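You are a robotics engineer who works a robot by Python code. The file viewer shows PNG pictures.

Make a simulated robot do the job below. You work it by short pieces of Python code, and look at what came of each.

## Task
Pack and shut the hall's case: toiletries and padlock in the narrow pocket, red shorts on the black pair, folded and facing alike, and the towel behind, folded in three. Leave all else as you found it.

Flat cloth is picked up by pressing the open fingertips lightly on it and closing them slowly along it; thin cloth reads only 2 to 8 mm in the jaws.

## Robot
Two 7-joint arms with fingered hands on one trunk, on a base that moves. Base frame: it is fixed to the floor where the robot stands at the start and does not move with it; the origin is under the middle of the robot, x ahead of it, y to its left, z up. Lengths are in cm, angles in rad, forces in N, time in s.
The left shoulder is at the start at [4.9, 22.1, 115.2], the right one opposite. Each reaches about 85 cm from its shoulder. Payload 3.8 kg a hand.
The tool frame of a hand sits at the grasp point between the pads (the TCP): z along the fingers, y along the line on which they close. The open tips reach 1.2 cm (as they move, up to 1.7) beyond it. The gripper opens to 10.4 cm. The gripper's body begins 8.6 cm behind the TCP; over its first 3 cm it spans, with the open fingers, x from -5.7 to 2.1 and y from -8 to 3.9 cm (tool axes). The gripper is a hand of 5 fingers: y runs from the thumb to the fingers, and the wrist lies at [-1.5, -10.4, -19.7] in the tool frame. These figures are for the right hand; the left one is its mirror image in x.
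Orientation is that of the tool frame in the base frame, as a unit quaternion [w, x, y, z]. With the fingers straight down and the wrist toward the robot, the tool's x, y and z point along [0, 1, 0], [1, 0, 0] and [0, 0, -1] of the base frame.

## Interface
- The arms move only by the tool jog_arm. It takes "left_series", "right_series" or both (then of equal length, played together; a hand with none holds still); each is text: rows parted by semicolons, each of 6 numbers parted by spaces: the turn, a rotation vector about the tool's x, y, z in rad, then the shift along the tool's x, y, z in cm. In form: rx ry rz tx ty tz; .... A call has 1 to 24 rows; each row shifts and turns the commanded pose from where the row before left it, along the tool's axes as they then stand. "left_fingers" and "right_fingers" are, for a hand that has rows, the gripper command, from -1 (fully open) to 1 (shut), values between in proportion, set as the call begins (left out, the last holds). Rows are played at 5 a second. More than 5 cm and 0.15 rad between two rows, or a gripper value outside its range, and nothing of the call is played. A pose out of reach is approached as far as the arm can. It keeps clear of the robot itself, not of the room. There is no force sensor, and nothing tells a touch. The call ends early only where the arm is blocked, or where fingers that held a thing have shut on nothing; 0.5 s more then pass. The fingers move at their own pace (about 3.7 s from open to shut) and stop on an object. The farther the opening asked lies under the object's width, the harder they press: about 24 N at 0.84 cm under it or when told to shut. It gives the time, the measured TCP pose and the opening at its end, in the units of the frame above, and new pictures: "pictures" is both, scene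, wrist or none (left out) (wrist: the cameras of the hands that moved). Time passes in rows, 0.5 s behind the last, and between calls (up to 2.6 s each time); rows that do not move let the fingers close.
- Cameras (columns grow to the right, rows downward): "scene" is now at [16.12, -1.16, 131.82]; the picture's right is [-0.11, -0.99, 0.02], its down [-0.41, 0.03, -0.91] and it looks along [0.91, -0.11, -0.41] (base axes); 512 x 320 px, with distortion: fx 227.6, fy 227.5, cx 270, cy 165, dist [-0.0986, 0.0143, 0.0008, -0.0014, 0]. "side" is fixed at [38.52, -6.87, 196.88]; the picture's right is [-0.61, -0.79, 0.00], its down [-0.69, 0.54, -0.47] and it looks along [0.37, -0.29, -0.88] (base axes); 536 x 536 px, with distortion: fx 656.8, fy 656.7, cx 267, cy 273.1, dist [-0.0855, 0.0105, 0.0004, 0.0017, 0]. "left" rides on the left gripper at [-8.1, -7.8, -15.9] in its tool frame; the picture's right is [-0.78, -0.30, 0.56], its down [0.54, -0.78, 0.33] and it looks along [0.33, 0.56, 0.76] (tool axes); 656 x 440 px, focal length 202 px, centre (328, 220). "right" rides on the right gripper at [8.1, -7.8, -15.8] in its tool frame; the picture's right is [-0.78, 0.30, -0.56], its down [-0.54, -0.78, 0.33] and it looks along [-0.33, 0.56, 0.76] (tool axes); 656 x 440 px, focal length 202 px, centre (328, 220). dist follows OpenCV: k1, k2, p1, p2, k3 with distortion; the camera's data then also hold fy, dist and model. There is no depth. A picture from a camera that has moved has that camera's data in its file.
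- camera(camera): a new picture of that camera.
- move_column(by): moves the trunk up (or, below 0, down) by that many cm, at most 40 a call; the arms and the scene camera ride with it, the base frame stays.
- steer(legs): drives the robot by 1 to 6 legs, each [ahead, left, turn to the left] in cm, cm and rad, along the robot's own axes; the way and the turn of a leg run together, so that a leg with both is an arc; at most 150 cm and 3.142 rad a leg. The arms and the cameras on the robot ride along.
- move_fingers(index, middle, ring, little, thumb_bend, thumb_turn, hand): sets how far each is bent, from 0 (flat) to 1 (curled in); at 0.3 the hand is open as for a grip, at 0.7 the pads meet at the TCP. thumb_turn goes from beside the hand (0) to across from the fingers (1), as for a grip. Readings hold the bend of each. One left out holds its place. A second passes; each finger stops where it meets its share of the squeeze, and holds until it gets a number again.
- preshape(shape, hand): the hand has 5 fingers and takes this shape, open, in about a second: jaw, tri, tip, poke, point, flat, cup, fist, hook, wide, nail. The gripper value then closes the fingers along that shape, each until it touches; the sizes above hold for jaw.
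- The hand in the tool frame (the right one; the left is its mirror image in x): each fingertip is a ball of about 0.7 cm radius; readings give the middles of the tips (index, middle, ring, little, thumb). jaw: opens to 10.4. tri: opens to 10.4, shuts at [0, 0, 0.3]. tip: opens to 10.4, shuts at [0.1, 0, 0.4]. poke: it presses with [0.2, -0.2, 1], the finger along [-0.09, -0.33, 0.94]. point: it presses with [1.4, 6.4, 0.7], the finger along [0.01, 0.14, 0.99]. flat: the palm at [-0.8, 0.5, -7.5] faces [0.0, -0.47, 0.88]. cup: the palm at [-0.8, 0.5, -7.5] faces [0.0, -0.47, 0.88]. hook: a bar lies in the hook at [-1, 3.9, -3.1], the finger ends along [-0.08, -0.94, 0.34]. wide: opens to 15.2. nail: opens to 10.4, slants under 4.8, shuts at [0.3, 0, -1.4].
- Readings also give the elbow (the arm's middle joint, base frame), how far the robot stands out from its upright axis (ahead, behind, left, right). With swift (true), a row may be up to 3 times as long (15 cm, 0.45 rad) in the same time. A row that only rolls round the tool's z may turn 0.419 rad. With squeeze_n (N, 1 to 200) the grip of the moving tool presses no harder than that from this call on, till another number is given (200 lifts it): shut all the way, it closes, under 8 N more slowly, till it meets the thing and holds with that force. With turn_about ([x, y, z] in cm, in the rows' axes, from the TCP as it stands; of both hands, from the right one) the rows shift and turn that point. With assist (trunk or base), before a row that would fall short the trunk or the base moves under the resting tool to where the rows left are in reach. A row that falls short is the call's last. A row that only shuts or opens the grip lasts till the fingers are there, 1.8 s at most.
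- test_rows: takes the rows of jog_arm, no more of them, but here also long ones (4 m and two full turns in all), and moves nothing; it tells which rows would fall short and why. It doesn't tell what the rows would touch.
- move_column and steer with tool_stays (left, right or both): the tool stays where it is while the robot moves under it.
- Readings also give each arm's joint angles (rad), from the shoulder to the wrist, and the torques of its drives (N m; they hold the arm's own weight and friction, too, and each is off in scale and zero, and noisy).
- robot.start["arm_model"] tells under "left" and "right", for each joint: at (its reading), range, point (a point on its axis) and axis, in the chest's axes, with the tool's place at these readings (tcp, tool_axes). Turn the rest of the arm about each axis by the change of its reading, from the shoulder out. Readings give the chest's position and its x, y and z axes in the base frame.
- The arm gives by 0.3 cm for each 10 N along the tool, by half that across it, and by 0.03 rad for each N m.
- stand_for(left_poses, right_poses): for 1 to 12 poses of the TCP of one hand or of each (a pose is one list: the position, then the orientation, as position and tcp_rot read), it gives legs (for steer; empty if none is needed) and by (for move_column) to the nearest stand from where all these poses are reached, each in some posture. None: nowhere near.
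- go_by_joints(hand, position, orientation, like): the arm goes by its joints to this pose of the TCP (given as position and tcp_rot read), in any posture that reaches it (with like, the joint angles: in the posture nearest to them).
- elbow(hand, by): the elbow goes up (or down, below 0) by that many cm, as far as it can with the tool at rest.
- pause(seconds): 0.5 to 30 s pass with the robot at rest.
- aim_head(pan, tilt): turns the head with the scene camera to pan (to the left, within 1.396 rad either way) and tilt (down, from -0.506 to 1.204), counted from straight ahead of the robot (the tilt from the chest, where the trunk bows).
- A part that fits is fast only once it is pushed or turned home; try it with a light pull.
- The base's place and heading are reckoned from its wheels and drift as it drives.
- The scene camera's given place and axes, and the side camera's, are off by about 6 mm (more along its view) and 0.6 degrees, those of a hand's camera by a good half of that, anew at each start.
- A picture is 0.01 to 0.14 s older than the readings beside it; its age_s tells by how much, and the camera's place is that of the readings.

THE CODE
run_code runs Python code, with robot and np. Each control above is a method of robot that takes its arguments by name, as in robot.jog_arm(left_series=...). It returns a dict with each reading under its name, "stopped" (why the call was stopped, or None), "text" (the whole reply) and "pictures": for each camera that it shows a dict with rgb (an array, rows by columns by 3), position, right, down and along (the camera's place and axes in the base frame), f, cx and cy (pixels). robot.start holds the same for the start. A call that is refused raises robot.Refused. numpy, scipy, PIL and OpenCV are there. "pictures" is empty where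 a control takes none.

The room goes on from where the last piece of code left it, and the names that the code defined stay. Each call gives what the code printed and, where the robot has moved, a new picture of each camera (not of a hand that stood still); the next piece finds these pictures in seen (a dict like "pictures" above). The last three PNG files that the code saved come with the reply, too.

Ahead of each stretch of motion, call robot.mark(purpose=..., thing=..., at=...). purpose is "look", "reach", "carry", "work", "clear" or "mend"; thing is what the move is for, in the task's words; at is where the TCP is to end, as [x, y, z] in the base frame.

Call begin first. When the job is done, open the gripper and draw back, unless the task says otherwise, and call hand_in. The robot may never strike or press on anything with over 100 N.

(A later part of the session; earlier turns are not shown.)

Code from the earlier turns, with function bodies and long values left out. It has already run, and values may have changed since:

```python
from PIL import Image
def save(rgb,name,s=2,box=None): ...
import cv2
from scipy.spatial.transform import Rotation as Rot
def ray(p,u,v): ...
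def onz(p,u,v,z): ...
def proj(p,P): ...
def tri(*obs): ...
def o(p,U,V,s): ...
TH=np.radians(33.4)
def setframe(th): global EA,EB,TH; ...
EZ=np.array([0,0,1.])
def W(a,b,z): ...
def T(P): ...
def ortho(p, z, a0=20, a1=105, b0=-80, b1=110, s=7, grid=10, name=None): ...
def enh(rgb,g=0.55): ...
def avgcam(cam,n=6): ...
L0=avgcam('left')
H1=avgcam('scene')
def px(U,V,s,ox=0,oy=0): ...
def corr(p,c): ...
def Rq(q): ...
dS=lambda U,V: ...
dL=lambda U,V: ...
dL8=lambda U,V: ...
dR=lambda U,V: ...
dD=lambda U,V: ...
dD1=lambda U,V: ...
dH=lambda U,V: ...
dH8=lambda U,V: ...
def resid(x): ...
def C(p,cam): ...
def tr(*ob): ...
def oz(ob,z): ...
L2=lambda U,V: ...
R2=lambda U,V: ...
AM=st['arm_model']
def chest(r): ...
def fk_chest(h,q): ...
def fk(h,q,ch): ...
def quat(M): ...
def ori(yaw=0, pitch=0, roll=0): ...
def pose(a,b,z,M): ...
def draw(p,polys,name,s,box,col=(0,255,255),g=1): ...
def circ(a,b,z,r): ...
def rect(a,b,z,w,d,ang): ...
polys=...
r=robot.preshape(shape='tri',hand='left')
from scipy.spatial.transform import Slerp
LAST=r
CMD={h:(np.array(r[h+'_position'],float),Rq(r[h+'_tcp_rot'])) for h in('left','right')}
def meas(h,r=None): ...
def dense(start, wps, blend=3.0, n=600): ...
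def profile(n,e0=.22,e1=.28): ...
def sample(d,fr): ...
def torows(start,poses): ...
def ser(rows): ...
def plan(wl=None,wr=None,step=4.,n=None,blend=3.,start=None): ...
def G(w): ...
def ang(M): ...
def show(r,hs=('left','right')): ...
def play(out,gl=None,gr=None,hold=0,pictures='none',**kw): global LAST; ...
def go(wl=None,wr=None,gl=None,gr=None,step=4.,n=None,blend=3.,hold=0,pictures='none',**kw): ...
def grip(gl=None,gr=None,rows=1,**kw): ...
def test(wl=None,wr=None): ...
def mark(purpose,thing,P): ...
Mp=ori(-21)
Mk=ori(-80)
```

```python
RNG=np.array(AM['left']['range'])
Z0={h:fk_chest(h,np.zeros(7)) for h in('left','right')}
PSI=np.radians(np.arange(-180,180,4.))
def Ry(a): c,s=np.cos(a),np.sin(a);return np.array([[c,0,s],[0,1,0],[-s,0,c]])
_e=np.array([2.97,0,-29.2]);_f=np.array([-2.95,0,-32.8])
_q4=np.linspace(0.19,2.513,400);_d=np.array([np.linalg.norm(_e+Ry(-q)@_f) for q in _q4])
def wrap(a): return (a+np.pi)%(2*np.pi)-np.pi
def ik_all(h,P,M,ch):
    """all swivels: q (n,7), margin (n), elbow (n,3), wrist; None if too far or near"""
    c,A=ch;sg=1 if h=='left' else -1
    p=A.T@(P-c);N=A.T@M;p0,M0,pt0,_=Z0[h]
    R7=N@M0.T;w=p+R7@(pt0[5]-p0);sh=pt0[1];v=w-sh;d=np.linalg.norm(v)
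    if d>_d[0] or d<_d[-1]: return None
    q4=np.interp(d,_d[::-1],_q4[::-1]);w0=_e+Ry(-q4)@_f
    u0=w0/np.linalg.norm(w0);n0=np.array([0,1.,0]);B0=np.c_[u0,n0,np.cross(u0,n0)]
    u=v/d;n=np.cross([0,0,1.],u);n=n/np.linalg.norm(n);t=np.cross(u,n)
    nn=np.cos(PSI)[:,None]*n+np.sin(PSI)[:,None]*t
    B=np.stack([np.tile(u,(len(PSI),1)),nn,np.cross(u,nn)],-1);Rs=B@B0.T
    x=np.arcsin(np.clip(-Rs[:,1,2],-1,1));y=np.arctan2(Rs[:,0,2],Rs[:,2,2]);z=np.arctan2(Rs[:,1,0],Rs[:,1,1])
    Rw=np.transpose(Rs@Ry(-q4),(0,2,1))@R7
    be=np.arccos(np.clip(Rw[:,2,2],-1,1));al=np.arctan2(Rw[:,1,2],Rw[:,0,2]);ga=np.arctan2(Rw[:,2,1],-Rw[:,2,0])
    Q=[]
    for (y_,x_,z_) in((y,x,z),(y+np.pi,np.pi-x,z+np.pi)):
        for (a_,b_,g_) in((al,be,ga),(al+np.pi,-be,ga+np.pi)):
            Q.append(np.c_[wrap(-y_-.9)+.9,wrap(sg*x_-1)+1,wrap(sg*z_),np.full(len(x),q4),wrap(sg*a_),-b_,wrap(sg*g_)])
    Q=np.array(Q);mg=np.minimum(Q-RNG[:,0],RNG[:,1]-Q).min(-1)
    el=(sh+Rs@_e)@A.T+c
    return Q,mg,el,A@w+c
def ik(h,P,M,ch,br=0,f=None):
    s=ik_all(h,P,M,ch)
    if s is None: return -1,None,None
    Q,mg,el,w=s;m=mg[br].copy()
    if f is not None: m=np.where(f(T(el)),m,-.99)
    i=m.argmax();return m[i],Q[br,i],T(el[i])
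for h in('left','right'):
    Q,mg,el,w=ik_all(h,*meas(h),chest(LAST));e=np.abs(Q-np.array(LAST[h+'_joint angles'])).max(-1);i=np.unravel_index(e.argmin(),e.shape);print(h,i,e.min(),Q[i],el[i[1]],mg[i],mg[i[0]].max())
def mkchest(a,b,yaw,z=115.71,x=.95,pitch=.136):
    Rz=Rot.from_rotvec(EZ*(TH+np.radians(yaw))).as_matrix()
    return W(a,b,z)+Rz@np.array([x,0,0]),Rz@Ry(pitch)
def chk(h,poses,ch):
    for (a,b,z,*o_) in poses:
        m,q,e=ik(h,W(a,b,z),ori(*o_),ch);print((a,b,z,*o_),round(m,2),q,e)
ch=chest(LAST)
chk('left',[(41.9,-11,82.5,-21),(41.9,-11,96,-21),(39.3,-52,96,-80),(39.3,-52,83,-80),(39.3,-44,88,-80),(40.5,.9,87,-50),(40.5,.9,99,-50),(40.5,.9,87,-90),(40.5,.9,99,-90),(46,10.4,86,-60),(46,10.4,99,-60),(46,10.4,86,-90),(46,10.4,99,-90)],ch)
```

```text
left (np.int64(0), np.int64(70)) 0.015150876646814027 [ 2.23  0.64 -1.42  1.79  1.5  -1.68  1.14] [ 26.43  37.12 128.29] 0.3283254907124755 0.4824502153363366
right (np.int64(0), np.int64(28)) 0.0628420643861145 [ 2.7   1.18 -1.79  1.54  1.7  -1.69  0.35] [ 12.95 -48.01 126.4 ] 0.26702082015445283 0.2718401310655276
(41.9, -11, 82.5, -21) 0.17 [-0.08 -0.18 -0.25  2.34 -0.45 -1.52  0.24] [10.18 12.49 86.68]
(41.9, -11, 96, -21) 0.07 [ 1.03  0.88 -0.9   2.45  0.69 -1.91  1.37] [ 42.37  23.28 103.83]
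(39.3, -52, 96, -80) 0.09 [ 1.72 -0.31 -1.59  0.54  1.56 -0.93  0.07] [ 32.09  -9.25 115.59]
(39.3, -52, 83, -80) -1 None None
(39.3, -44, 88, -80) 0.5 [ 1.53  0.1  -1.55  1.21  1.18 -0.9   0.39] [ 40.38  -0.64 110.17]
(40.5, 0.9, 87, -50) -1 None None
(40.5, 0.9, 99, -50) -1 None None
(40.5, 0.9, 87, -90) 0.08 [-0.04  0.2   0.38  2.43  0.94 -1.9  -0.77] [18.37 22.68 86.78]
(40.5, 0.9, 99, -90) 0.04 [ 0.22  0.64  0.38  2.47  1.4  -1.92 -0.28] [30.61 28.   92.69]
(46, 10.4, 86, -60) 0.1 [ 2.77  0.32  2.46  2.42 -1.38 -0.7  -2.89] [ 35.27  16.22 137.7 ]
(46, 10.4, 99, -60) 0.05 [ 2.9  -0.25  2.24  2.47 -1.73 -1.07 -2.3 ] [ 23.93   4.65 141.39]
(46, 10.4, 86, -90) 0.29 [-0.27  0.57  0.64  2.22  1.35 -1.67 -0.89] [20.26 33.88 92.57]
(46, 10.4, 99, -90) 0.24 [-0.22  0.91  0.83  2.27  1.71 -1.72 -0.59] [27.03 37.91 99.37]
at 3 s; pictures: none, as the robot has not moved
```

```python
def fgood(e): return (e[:,2]>91)&(e[:,2]<125)
res=[]
for a in range(-16,13,4):
  for b in range(-24,9,4):
    for yaw in(-34,-20,-10,0,10):
        ch=mkchest(a,b,yaw);ms=[]
        for ps,ys in [([(41.9,-11,82.5),(41.9,-11,96)],[-21]),([(39.3,-51,83),(39.3,-51,96),(39.5,-44,88),(39.5,-44,100),(39.5,-37,87)],[-65,-80]),([(40.5,.9,87),(40.5,.9,99)],[-20,-50,-80]),([(46,10.4,86),(46,10.4,98)],[-20,-50,-80])]:
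            mm=[min(ik('left',W(*p),ori(y),ch,f=fgood)[0] for p in ps) for y in ys];ms.append((round(max(mm),2),ys[int(np.argmax(mm))]))
        res.append((min(m[0] for m in ms),a,b,yaw,ms))
res.sort(key=lambda x:-x[0])
for x_ in res[:25]: print(x_[:4],[(float(m),y) for m,y in x_[4]])
```

```text
(np.float64(0.44), -16, -20, -20) [(0.44, -21), (0.47, -65), (0.72, -80), (0.83, -50)]
(np.float64(0.43), -16, -24, -20) [(0.43, -21), (0.64, -65), (0.67, -80), (0.79, -20)]
(np.float64(0.41), -12, -24, -10) [(0.41, -21), (0.41, -65), (0.73, -80), (0.86, -50)]
(np.float64(0.33), -16, -8, -34) [(0.37, -21), (0.33, -65), (0.57, -80), (0.64, -50)]
(np.float64(0.32), -16, -24, -10) [(0.58, -21), (0.32, -65), (0.76, -50), (0.93, -20)]
(np.float64(0.32), -16, -12, -34) [(0.32, -21), (0.58, -65), (0.6, -80), (0.63, -50)]
(np.float64(0.32), -12, -16, -20) [(0.32, -21), (0.36, -65), (0.61, -80), (0.72, -50)]
(np.float64(0.29), -12, -20, -20) [(0.29, -21), (0.54, -65), (0.66, -80), (0.7, -50)]
(np.float64(0.28), -16, -16, -34) [(0.28, -21), (0.76, -65), (0.52, -80), (0.56, -50)]
(np.float64(0.28), -8, -20, -10) [(0.28, -21), (0.3, -65), (0.62, -80), (0.74, -50)]
(np.float64(0.27), -16, -24, -34) [(0.27, -21), (0.73, -80), (0.49, -50), (0.56, -20)]
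(np.float64(0.27), -16, -20, -34) [(0.27, -21), (0.81, -80), (0.48, -80), (0.58, -20)]
(np.float64(0.27), -12, -24, -20) [(0.27, -21), (0.69, -65), (0.6, -80), (0.67, -50)]
(np.float64(0.26), -16, -16, -20) [(0.47, -21), (0.26, -65), (0.79, -80), (0.9, -50)]
(np.float64(0.26), -8, -24, -10) [(0.26, -21), (0.46, -65), (0.67, -80), (0.83, -50)]
(np.float64(0.25), -4, -24, 0) [(0.26, -21), (0.25, -65), (0.64, -80), (0.79, -50)]
(np.float64(0.23), -12, -20, -10) [(0.44, -21), (0.23, -65), (0.78, -80), (0.92, -50)]
(np.float64(0.23), -12, -8, -34) [(0.23, -21), (0.44, -65), (0.41, -80), (0.52, -80)]
(np.float64(0.23), -8, -12, -20) [(0.23, -21), (0.23, -65), (0.43, -80), (0.69, -80)]
(np.float64(0.19), -8, -24, 0) [(0.41, -21), (0.19, -65), (0.73, -80), (0.89, -50)]
(np.float64(0.18), -8, -16, -20) [(0.18, -21), (0.41, -65), (0.45, -80), (0.59, -80)]
(np.float64(0.18), -8, -4, -34) [(0.18, -21), (0.26, -65), (0.25, -80), (0.51, -80)]
(np.float64(0.17), -12, -12, -34) [(0.17, -21), (0.63, -65), (0.44, -80), (0.55, -50)]
(np.float64(0.17), -4, -16, -10) [(0.18, -21), (0.17, -65), (0.42, -80), (0.73, -80)]
(np.float64(0.14), -12, -16, -34) [(0.14, -21), (0.76, -80), (0.47, -80), (0.51, -50)]
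at 3 s; pictures: none, as the robot has not moved
```

```python
ch=chest(LAST)
for b in(-47,-48.5,-50):
    Mk=ori(-85);print(b);test([(W(41.9,-10.95,92),Mp),(W(41.9,-10.95,82.5),Mp),(W(41.9,-10.95,96),Mp),(W(39.3,b,96),Mk),(W(39.3,b,83),Mk)])
chk('left',[(39.3,-48.5,83,-85),(39.3,-50,83,-85)],ch)
chk('right',[(40.5,.9,87,0),(40.5,.9,99,0),(40.5,.9,87,-30),(46,10.4,86,0),(46,10.4,99,0),(39.7,-44.5,100,-75),(39.7,-44.5,87.5,-75),(39.7,-37,87,-75),(39.7,-44.5,87.5,-60)],ch)
Mg=ori(-10);Mk=ori(-72)
test(None,[(W(30,-25,112),ori(-25)),(W(40.5,.9,98),Mg),(W(40.5,.9,87),Mg),(W(40.5,.9,99),Mg),(W(39.7,-44,99),Mk),(W(39.7,-44,87.5),Mk),(W(39.7,-44,99),Mk),(W(46,10.4,97),Mg),(W(46,10.4,86),Mg),(W(46,10.4,98),Mg),(W(39.7,-37,98),Mk),(W(39.7,-37,86.5),Mk)])
```

```text
-47
every row is in reach
left fingertips at the last pose, as now bent (base frame): [[61.9, -21.9, 82.7], [63.3, -20.9, 82.6], [60.4, -14.8, 88.0], [61.1, -13.9, 88.5], [55.2, -12.3, 82.8]]
-48.5
every row is in reach
left fingertips at the last pose, as now bent (base frame): [[62.8, -23.1, 82.7], [64.1, -22.1, 82.6], [61.3, -16.0, 88.0], [61.9, -15.1, 88.5], [56.0, -13.5, 82.8]]
-50
every row is in reach
left fingertips at the last pose, as now bent (base frame): [[63.6, -24.3, 82.7], [65.0, -23.3, 82.6], [62.1, -17.3, 88.0], [62.8, -16.4, 88.5], [56.8, -14.7, 82.8]]
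(39.3, -48.5, 83, -85) 0.26 [ 1.47 -0.15 -1.59  0.76  1.37 -0.77  0.05] [ 35.31  -5.85 108.43]
(39.3, -50, 83, -85) 0.15 [ 1.47 -0.25 -1.59  0.58  1.45 -0.76 -0.06] [ 32.89  -7.84 108.69]
(40.5, 0.9, 87, 0) 0.29 [ 1.3  -0.11 -1.56  1.75  0.57 -1.48  1.23] [ 16.92 -30.66 103.79]
(40.5, 0.9, 99, 0) 0.28 [ 1.85 -0.12 -1.56  1.78  1.08 -1.39  1.38] [ 18.73 -31.51 119.46]
(40.5, 0.9, 87, -30) 0.11 [ 1.24 -0.29 -1.56  1.6   0.47 -1.82  1.64] [ 17.98 -25.32 102.97]
(46, 10.4, 86, 0) -0.1 [ 1.24 -0.5  -1.56  1.24  0.52 -1.37  1.15] [ 18.85 -19.45 104.3 ]
(46, 10.4, 99, 0) -0.1 [ 1.9  -0.51 -1.58  1.28  1.15 -1.3   1.29] [ 20.62 -20.43 119.8 ]
(39.7, -44.5, 100, -75) 0.52 [ 2.15  0.53 -2.    1.66  1.3  -1.49  1.81] [  4.83 -45.14 125.54]
(39.7, -44.5, 87.5, -75) 0.56 [ 1.82  0.54 -1.94  1.64  1.01 -1.44  1.92] [  6.35 -46.37 117.11]
(39.7, -37, 87, -75) 0.52 [ 1.91  0.38 -2.04  1.71  1.12 -1.47  2.13] [  9.93 -43.59 119.49]
(39.7, -44.5, 87.5, -60) 0.68 [ 1.78  0.65 -1.88  1.72  0.92 -1.32  1.7 ] [  3.66 -47.81 116.08]
right hand would fall short: row 8, 9, 10, 11 (row 8: joint 2 at its end (1 is at the shoulder); short by 5.6 cm and 0.122 rad; another posture of the arm reaches the last pose; with assist the robot looks for a place from which the rows are in reach)
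right fingertips at the last pose, as now bent (base frame): [[58.6, -11.5, 86.2], [57.7, -12.9, 86.1], [56.6, -14.2, 86.5], [55.5, -15.3, 88.4], [49.0, -4.8, 86.3]]
at 3 s; pictures: scene, side
```

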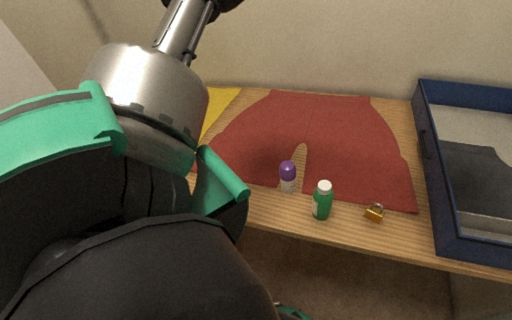

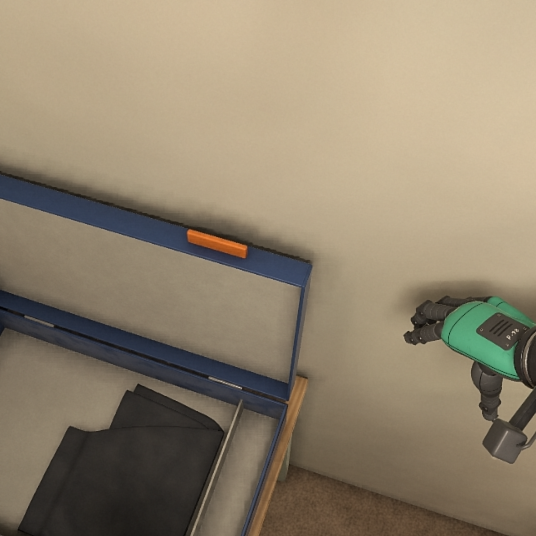

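```python
mark('reach','padlock',W(41.9,-10.95,82.5))
r=go([(W(42.5,-13,102),ori(-25)),(W(41.9,-10.95,89.5),Mp)],gl=G(4.2),step=4.5,pictures='both')
print(r['left_fingertips'],r['chest position'],r['chest axes'])
L1=avgcam('left',3);H2=avgcam('scene',3)
polys=[rect(41.9,-10.95,83.3,3.8,1.5,-21),rect(41.9,-10.95,80.2,3.8,1.5,-21)]
def tips(h,r=None):
    r=r or LAST;p,M=meas(h,r);return np.array(r[h+'_fingertips'])@M.T+p
def ball(P,p,rad=.7):
    d=P-np.array(p['position']);d/=np.linalg.norm(d);u=np.cross(d,EZ+.01);u/=np.linalg.norm(u);v=np.cross(d,u)
    return np.array([P+rad*(np.cos(t)*u+np.sin(t)*v) for t in np.linspace(0,6.283,20)])
def around(p,P,w=60,h=45):
    u,v=proj(p,P)[0];return (int(u-w),int(v-h),int(u+w),int(v+h))
for p,c,nm in((L1,'left','a.png'),(H2,'scene','b.png')):
    q=C(p,c);draw(q,polys+[ball(t,q) for t in tips('left')[[0,1,4]]],nm,7,around(q,W(41.9,-11,85),75,60),g=.8)
```

```text
t 4.8 stopped None
  left tcp [ 41.89 -10.89  89.51] err [-0.01  0.06  0.01] 0.004 w 4.2 elbow [ 44.38  24.53 115.38] q [ 1.77  1.   -1.85  2.43  0.77 -1.48  1.75] tq [ 7.8  -0.81  3.23  2.   -0.91 -0.09  0.03]
[[-0.96, 2.85, 0.4], [0.93, 2.76, 0.36], [2.59, -0.66, -5.45], [3.63, -0.8, -6.1], [-0.01, -2.86, 0.28]] [0.96, 0.0, 115.67] [[0.9907, 0.0, -0.1359], [0.0, 1.0, 0.0], [0.1359, 0.0, 0.9907]]
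at 5 s; pictures: scene, left, side, a.png, b.png
```

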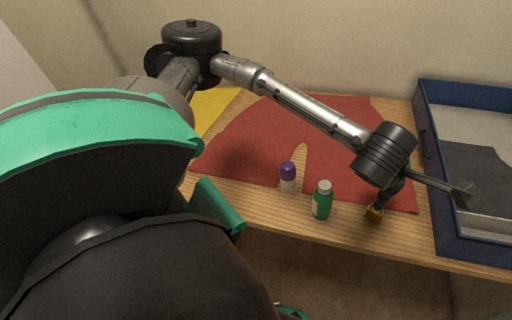

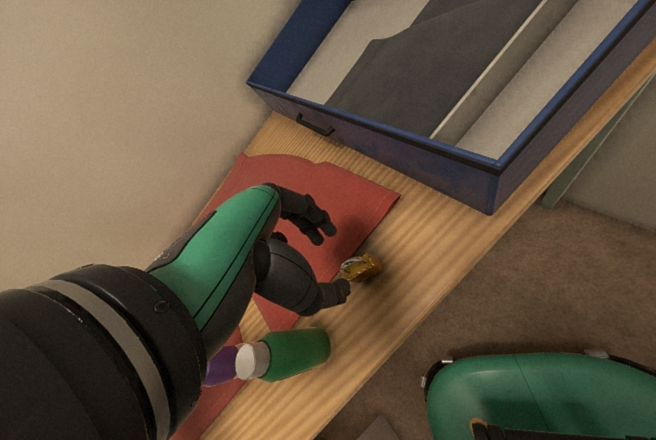

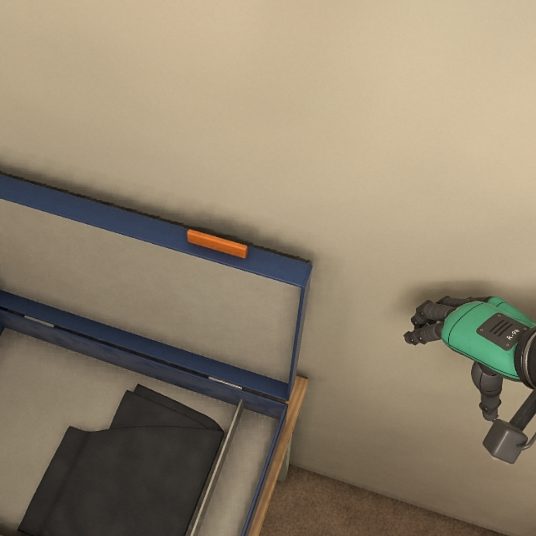

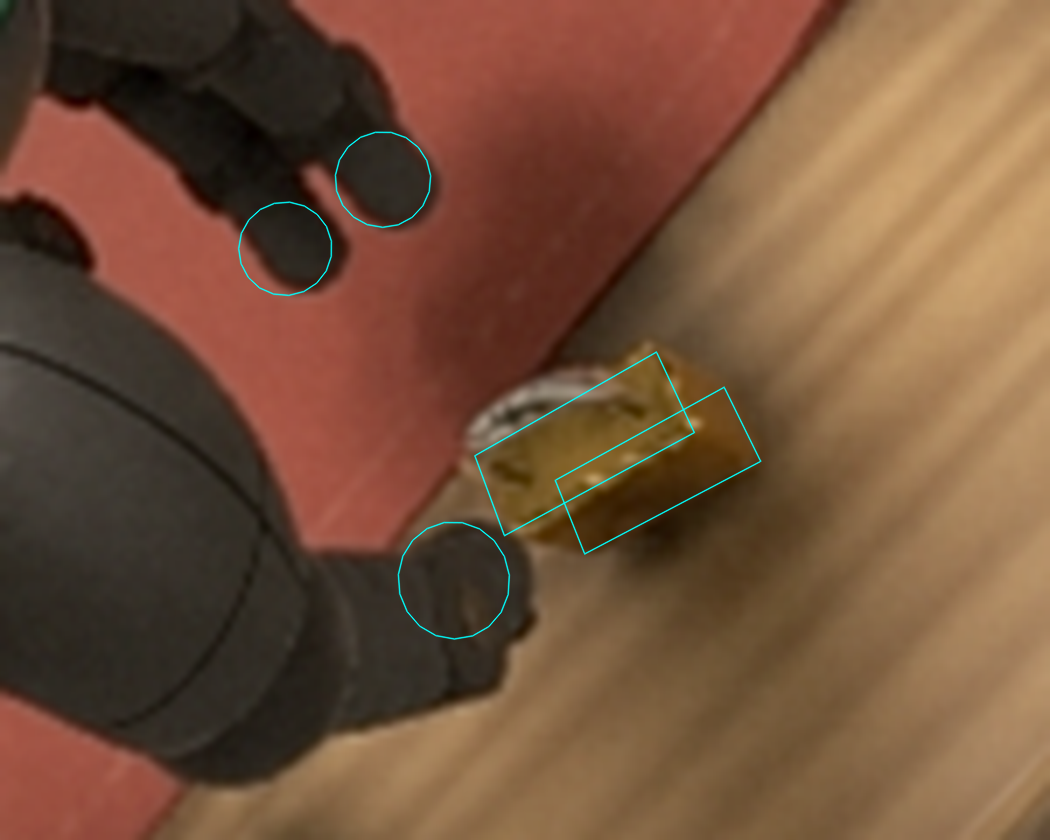

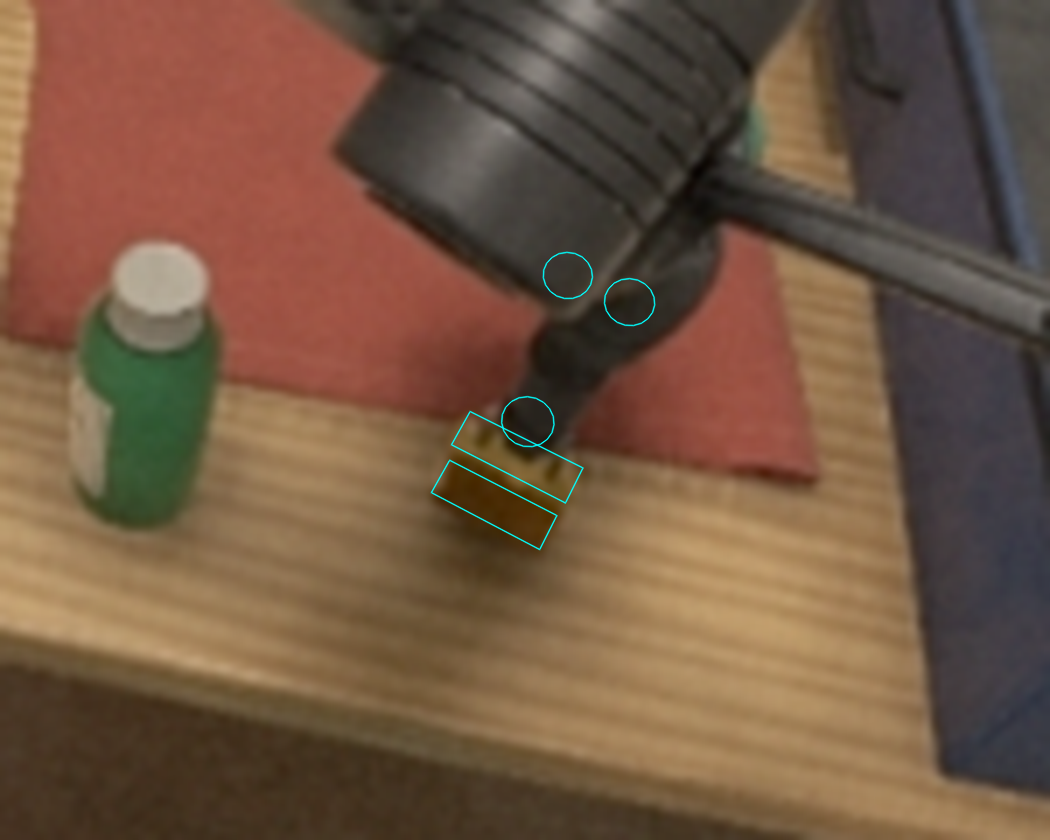

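```python
r=go([(W(41.9,-10.95,82.7),Mp)],step=2.5)
r=grip(gl=1,squeeze_n=14)
print(r['left_fingertips'],r['left_bend'])
if 1.0<r['left_grip_width']<2.0:
    Mk=ori(-87)
    mark('carry','padlock',W(39.4,-50,83.3))
    r=go([(W(41.9,-11.5,96.5),ori(-25)),(W(39.4,-48,97.5),Mk),(W(39.4,-50,93.5),Mk)],step=4.5,pictures='both')
    print(r['left_fingertips'])
```

```text
t 6.2 stopped None
  left tcp [ 41.96 -10.87  82.68] err [ 0.06  0.08 -0.02] 0.004 w 4.2 elbow [ 44.63  23.27 112.69] q [ 1.63  0.95 -1.97  2.35  0.56 -1.41  1.83] tq [ 8.39  0.42  3.4   4.05 -0.81 -0.29  0.01]
t 8.2 stopped None
  left tcp [ 41.95 -10.88  82.68] err [ 0.05  0.07 -0.02] 0.004 w 1.34 elbow [ 44.63  23.27 112.69] q [ 1.63  0.95 -1.97  2.35  0.56 -1.41  1.83] tq [ 8.53 -0.17  3.4   3.91 -0.9  -0.25 -0.01]
[[-0.92, 1.19, 0.33], [0.94, 1.22, 0.24], [2.49, -0.63, -5.98], [3.56, -0.68, -6.63], [-0.05, -1.65, 0.31]] [0.66, 0.67, 0.98, 0.99, 0.63, 1.0]
t 10.2 stopped stopped in row 7 (left hand): the held thing left the tool; the commanded pose is now the measured one
  left tcp [ 41.27 -20.9   96.82] err [ 1.87 29.1   3.32] 0.802 w 0.0 elbow [ 45.5   17.99 118.5 ] q [ 1.87  0.77 -1.68  2.19  1.03 -1.35  1.38] tq [ 9.36 -0.22  3.8   0.9  -0.89  0.17  0.06]
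clock: 10.2
left_position: [45.89, 5.83, 96.82]
left_tcp_rot: [0.0, 0.749, 0.663, 0.0]
left_grip_width: 0.0
left_shape: tri
left_bend: [0.71, 0.71, 0.97, 0.98, 0.71, 1.0]
left_fingertips: [[-0.87, 0.29, 0.25], [0.92, 0.24, 0.34], [2.5, -0.74, -5.8], [3.62, -0.74, -6.37], [-0.05, -0.46, 0.17]]
left_joint angles: [1.868, 0.771, -1.684, 2.194, 1.03, -1.349, 1.384]
left_joint torques: [9.36, -0.22, 3.8, 0.9, -0.89, 0.17, 0.06]
left_elbow: [27.59, 40.4, 118.5]
right_position: [45.92, -37.98, 128.8]
right_tcp_rot: [-0.003, 0.706, 0.708, -0.004]
right_grip_width: 10.37
right_shape: jaw
right_bend: [0
[[-0.87, 0.29, 0.25], [0.92, 0.24, 0.34], [2.5, -0.74, -5.8], [3.62, -0.74, -6.37], [-0.05, -0.46, 0.17]]
at 10 s; pictures: scene, left, side
```

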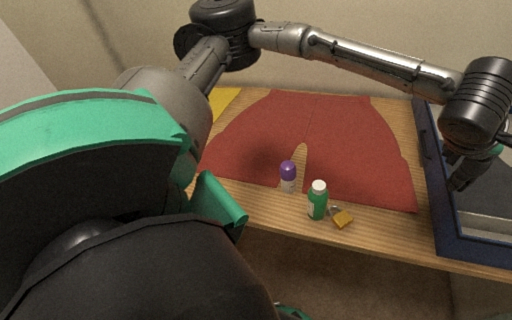

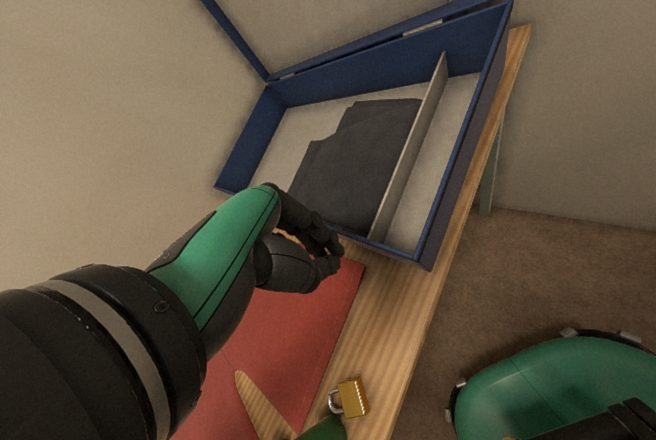

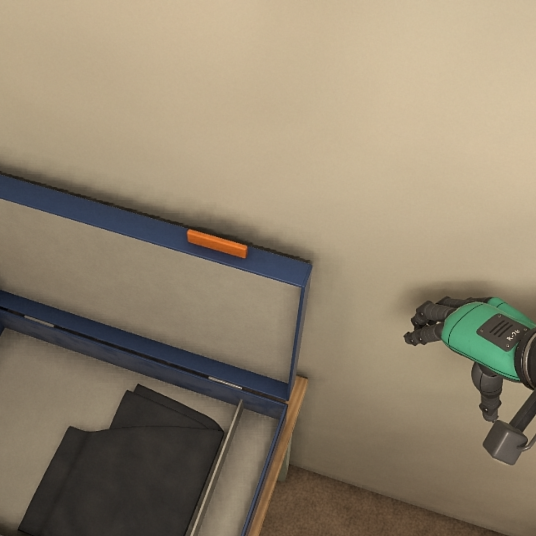

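```python
L2p=avgcam('left',4);H3=avgcam('scene',4)
save(enh(H3['rgb'],.8),'a.png',10,(270,150,380,240));save(enh(L2p['rgb'],.8),'b.png',10,(280,360,390,440))
save(enh(L2p['rgb'],.5),'c.png',8,(240,170,380,310))
print(LAST['left_joint torques'])
```

```text
[9.36, -0.22, 3.8, 0.9, -0.89, 0.17, 0.06]
at 10 s; pictures: a.png, b.png, c.png
```

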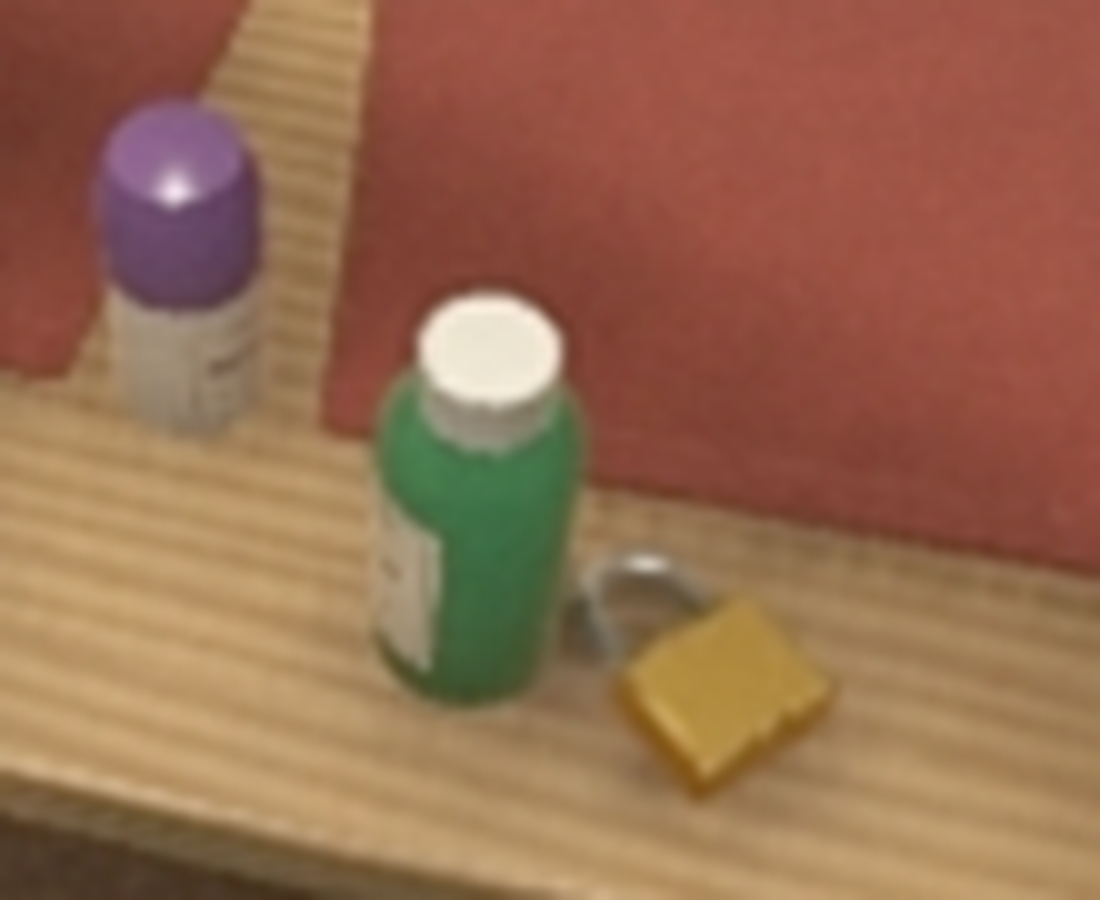

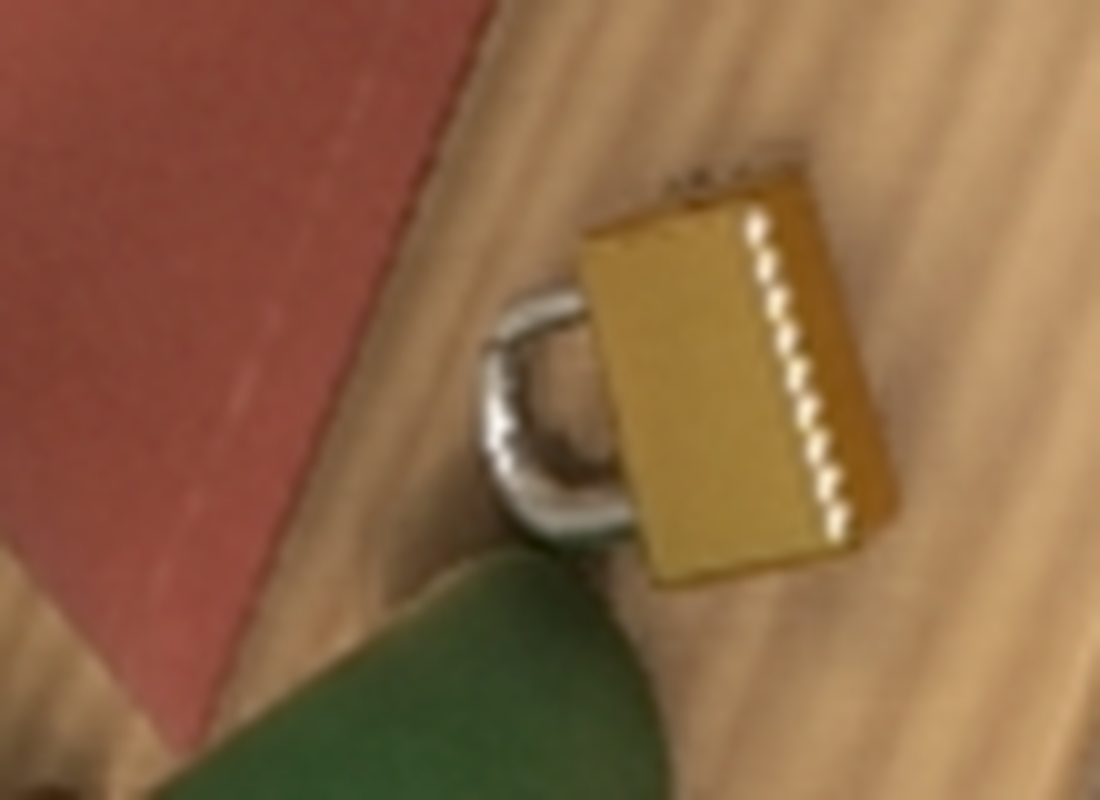

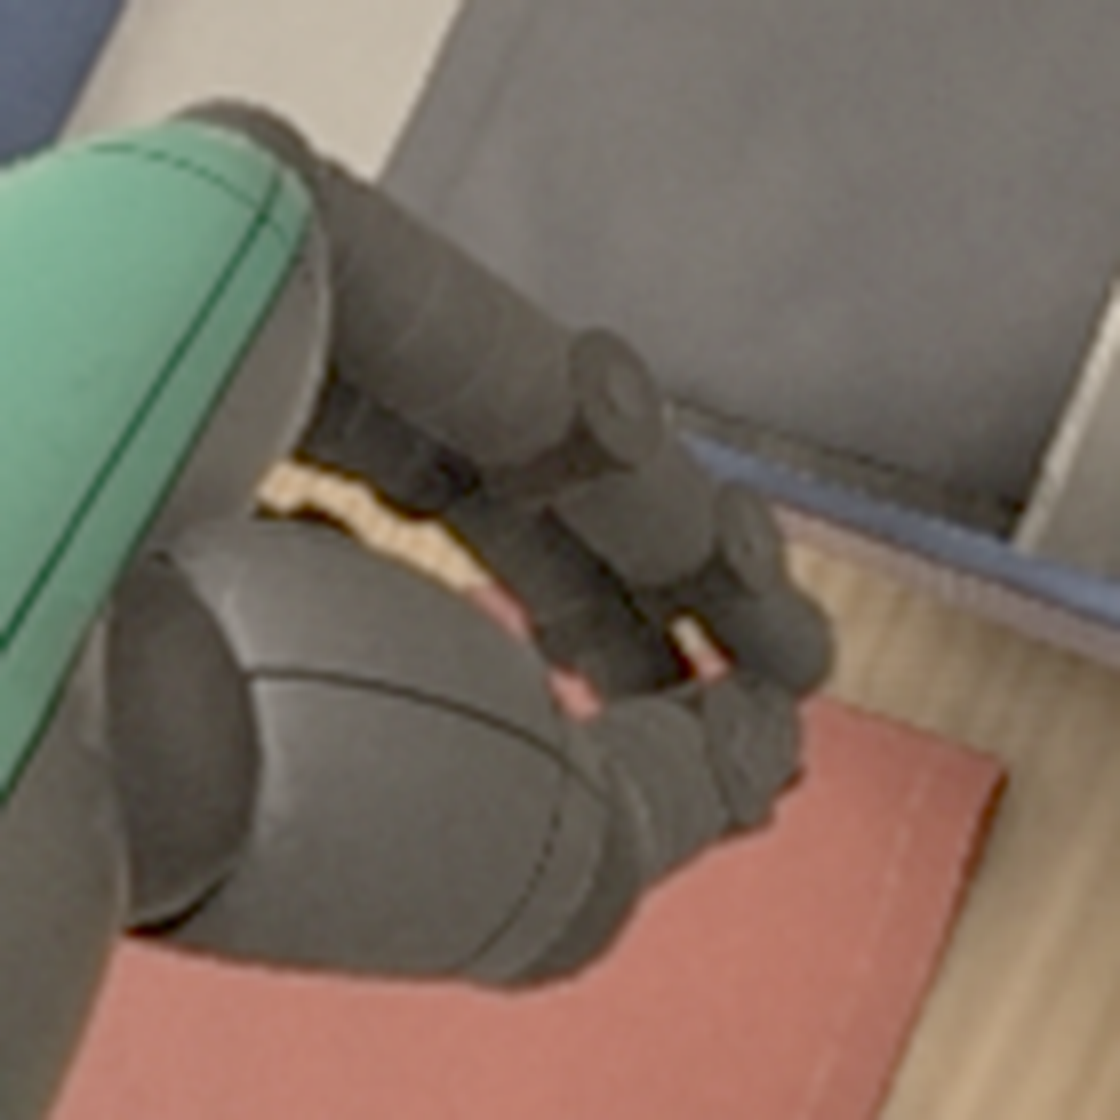

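```python
a10=lambda U,V:('scene',H3,px(U,V,10,270,150));b10=lambda U,V:('left',L2p,px(U,V,10,280,360))
cs=[tr(a10(750,598),b10(580,240)),tr(a10(835,683),b10(752,200)),tr(a10(706,778),b10(848,545)),tr(a10(622,680),b10(660,586))]
for c_ in cs: print(c_[:2])
LK=np.mean([c_[0] for c_ in cs],0);d=cs[0][0]+cs[1][0]-cs[2][0]-cs[3][0];print('lock',LK,np.degrees(np.arctan2(d[1],d[0])),np.linalg.norm(d)/2)
print('cap',oz(a10(491,347),91.17),'purple',oz(a10(176,152),89.0))
res=[]
for a in range(-4,17,4):
  for b in range(-12,13,4):
    for yaw in(-20,-10,0,10):
        ch=mkchest(a,b,yaw);ms=[]
        for h,ps,ys in [('left',[(39.6,-3.9,81.5),(39.6,-3.9,95)],[-50]),('left',[(39.3,-33,82),(39.3,-33,95)],[-85]),('right',[(39.5,-50,87),(39.5,-50,99),(39.5,-42.5,88),(39.5,-42.5,100)],[-70]),('right',[(40.5,2,87),(40.5,2,99)],[-20,0,20]),('right',[(46,10.4,86),(46,10.4,98)],[-20,0,20])]:
            mm=[min(ik(h,W(*p),ori(y),ch,f=lambda e:fgood(e)&(e[:,1]>-55))[0] for p in ps) for y in ys];ms.append((round(max(mm),2),ys[int(np.argmax(mm))]))
        res.append((min(m[0] for m in ms),a,b,yaw,ms))
res.sort(key=lambda x:-x[0])
for x_ in res[:15]: print(x_[:4],[(float(m),y) for m,y in x_[4]])
```

```text
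(array([41.71, -4.33, 81.53]), [0.13, 0.13])
(array([39.71, -6.43, 81.66]), [0.02, 0.02])
(array([37.  , -3.85, 81.36]), [0.15, 0.15])
(array([38.97, -1.71, 81.47]), [0.17, 0.17])
lock [39.35 -4.08 81.5 ] -43.65139035265317 3.772511802587423
cap [40.25  2.08 91.17] purple [45.92 10.28 89.  ]
(np.float64(0.24), -4, -4, -10) [(0.24, -50), (0.4, -85), (0.37, -70), (0.63, 20), (0.29, 20)]
(np.float64(0.24), -4, 4, -20) [(0.24, -50), (0.34, -85), (0.5, -70), (0.63, 20), (0.34, 20)]
(np.float64(0.23), -4, 0, -10) [(0.31, -50), (0.23, -85), (0.38, -70), (0.59, 0), (0.43, 20)]
(np.float64(0.19), 0, 8, -20) [(0.22, -50), (0.19, -85), (0.48, -70), (0.46, -20), (0.52, 20)]
(np.float64(0.18), 0, 0, -10) [(0.18, -50), (0.27, -85), (0.33, -70), (0.46, 0), (0.47, 20)]
(np.float64(0.16), -4, 0, -20) [(0.16, -50), (0.51, -85), (0.44, -70), (0.56, 20), (0.21, 20)]
(np.float64(0.13), -4, -4, 0) [(0.39, -50), (0.13, -85), (0.2, -70), (0.55, 0), (0.52, 20)]
(np.float64(0.13), -4, 8, -20) [(0.33, -50), (0.13, -85), (0.53, -70), (0.57, 0), (0.46, 20)]
(np.float64(0.13), 4, 4, -10) [(0.15, -50), (0.13, -85), (0.26, -70), (0.3, -20), (0.57, 20)]
(np.float64(0.12), 0, 4, -20) [(0.12, -50), (0.37, -85), (0.45, -70), (0.5, 0), (0.4, 20)]
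(np.float64(0.12), 4, 8, -20) [(0.12, -50), (0.21, -85), (0.43, -70), (0.36, -20), (0.57, 20)]
(np.float64(0.11), 0, -4, -10) [(0.11, -50), (0.43, -85), (0.19, -70), (0.51, 20), (0.34, 20)]
(np.float64(0.1), 0, -4, 0) [(0.25, -50), (0.19, -85), (0.1, -70), (0.44, 0), (0.54, 20)]
(np.float64(0.1), 0, 4, -10) [(0.26, -50), (0.1, -85), (0.34, -70), (0.37, 0), (0.6, 20)]
(np.float64(0.07), -4, -4, -20) [(0.1, -50), (0.66, -85), (0.37, -70), (0.43, 20), (0.07, 20)]
at 10 s; pictures: none, as the robot has not moved
```

```python
ORG=np.zeros(3)
def W(a,b,z): return ORG+a*EA+b*EB+z*EZ
def TV(P): P=np.array(P,float); return np.stack([P@EA,P@EB,P[...,2]],-1)
def T(P): return TV(np.array(P,float)-ORG)
def show(r,hs=('left','right')):
    print('t',r['clock'],'stopped',r['stopped'])
    for h in hs:
        p,M=meas(h,r)
        print(' ',h,'tcp',T(p),'err',TV(p-CMD[h][0]),round(float(Rot.from_matrix(M.T@CMD[h][1]).magnitude()),3),'w',r[h+'_grip_width'],'elbow',T(r[h+'_elbow']),'q',np.array(r[h+'_joint angles']),'tq',np.array(r[h+'_joint torques']))
def sync(r,hs=('left','right')):
    global LAST
    LAST=r
    for h in hs: CMD[h]=meas(h,r)
def base(r=None):
    x_,y_,h_=(r or LAST)['robot x, y, heading'];t=T([x_,y_,0]);return np.array([t[0],t[1],np.degrees(h_-TH)])
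mark('reach','toiletries',W(45.9,10.3,86))
r=robot.steer(legs=[[-3,1,0.42]]);sync(r);show(r);print(base(),r['robot x, y, heading'],r['stands out'])
r=robot.aim_head(pan=0.1,tilt=0.8);sync(r)
H4=avgcam('scene',4);save(H4['rgb'],'a.png',2.5)
```

```text
t 15.9 stopped stopped in leg 1: the robot was blocked (the scanner: something stands in an arm's way); the commanded pose is now the measured one
  left tcp [43.95 -1.38 96.81] err [0. 0. 0.] 0.0 w 0.0 elbow [ 32.71  36.17 118.49] q [ 1.87  0.77 -1.68  2.19  1.03 -1.35  1.39] tq [ 9.99 -0.48  4.    0.41 -0.82  0.03  0.01]
  right tcp [ 35.54 -44.4  128.73] err [0. 0. 0.] 0.0 w 10.37 elbow [  1.53 -47.89 125.99] q [ 2.65  1.18 -1.72  1.54  1.68 -1.71  0.35] tq [ 12.16 -11.08   5.71  -1.79  -0.38   0.79  -0.1 ]
[ -2.22   1.82 -11.18] [-2.86, 0.26, 0.4] [54.0, 39.0, 46.0, 54.0]
at 17 s; pictures: scene, right, left, side, a.png
```

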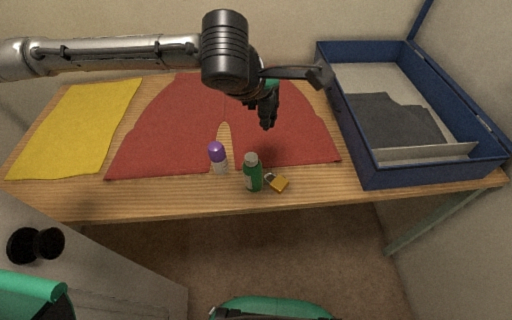

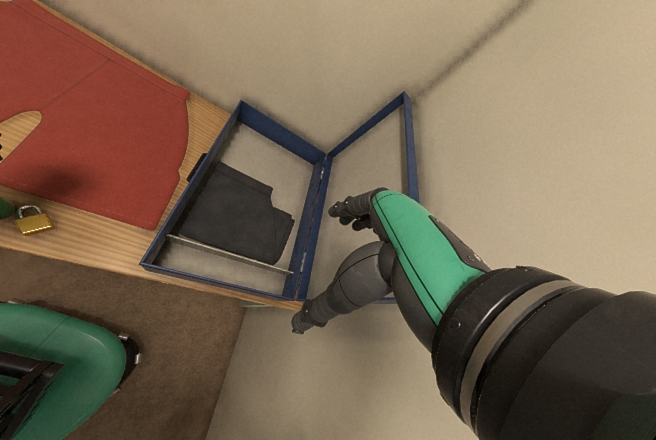

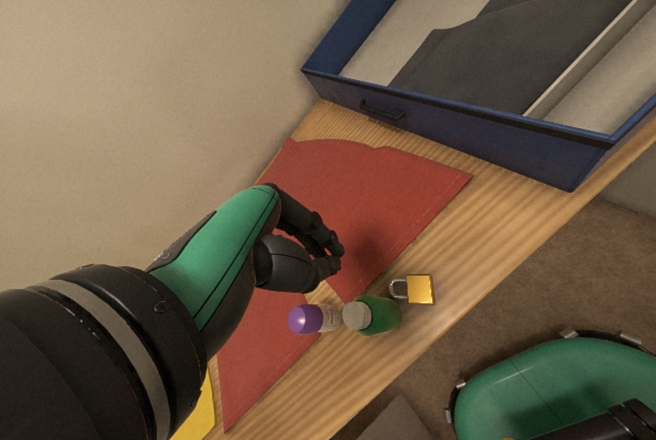

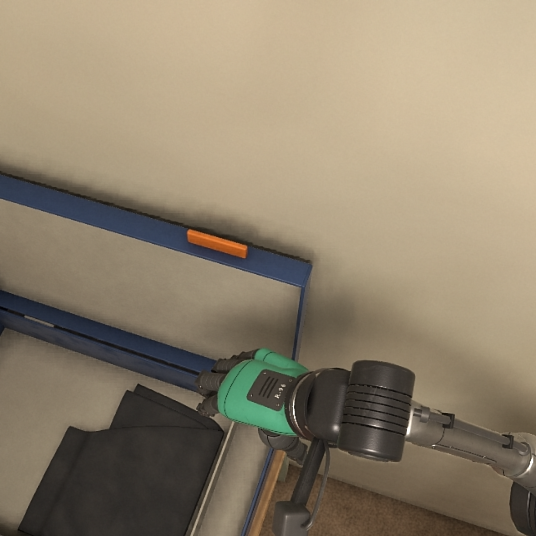

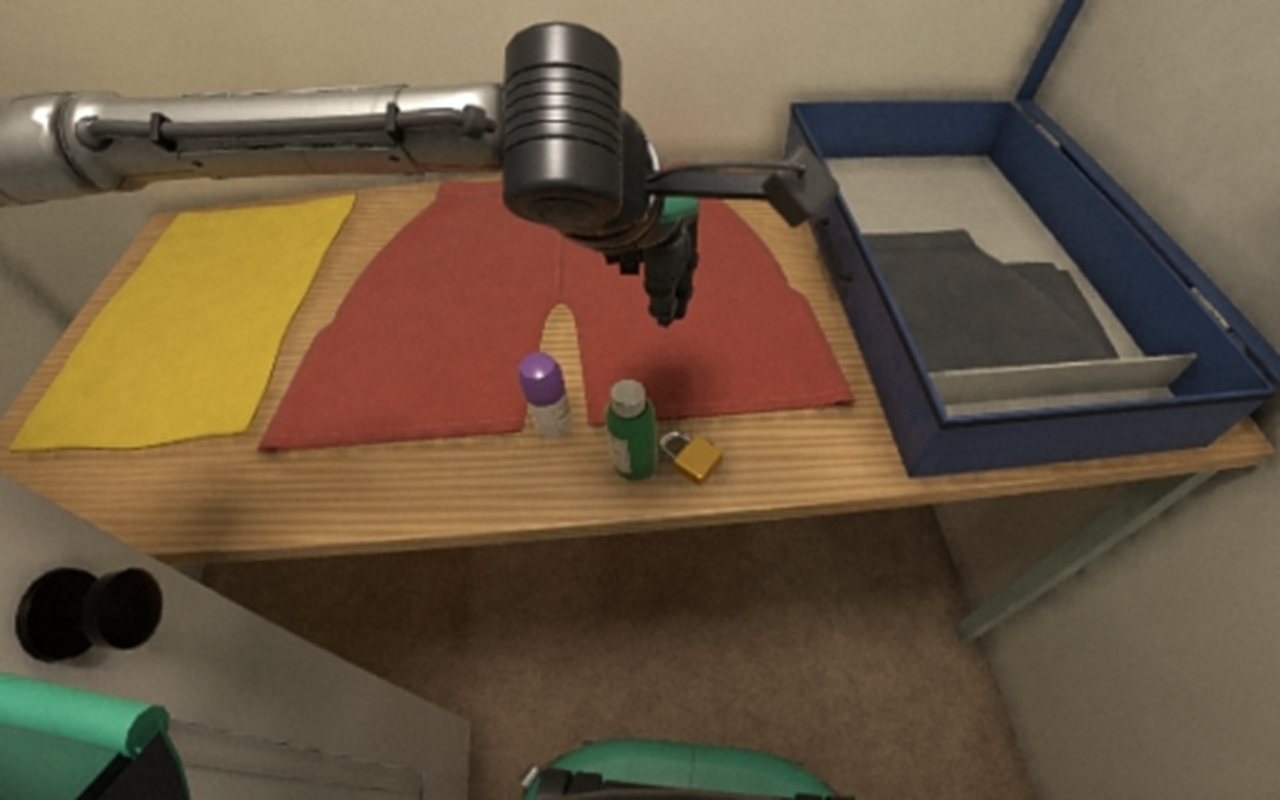

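```python
L4=avgcam('left',4);R4=avgcam('right',4)
h4=lambda U,V:('scene',H4,px(U,V,2.5));l4=lambda U,V:('left',L4,(U,V))
print('door bottom corner',tr(h4(470,720),l4(403,394)),oz(h4(470,720),1),oz(l4(403,394),1))
print('bottom edge',oz(h4(470,795),1),oz(l4(432,438),1))
for z in(20,40,60,80,100): print(z,oz(h4(0,472),z),oz(h4(200,582),z))
print('knob',oz(h4(122,608),100),oz(h4(122,608),95),oz(h4(55,615),100),oz(h4(55,615),95))
ortho(C(H4,'scene'),80.3,b0=-75,b1=90,s=8,name='a.png')
mark('look','door',meas('left')[0])
r=robot.aim_head(pan=1.25,tilt=0.3);sync(r)
H5=avgcam('scene',4);save(enh(H5['rgb'],.8),'b.png',2.5)
```

```text
door bottom corner (array([29.29, 41.32,  2.77]), [0.58, 0.58], array([ 1.09, 50.64,  2.77])) [29.84 42.44  1.  ] [28.96 41.52  1.  ]
bottom edge [16.07 41.38  1.  ] [13.69 41.83  1.  ]
20 [ 88.79 165.64  20.  ] [56.26 96.7  20.  ]
40 [ 74.38 135.15  40.  ] [47.86 78.95 40.  ]
60 [ 59.98 104.66  60.  ] [39.47 61.2  60.  ]
80 [45.57 74.16 80.  ] [31.08 43.45 80.  ]
100 [ 31.17  43.67 100.  ] [ 22.69  25.69 100.  ]
knob [ 21.45  29.9  100.  ] [23.33 35.09 95.  ] [ 21.25  33.96 100.  ] [23.09 39.86 95.  ]
at 19 s; pictures: scene, side, a.png, b.png
```

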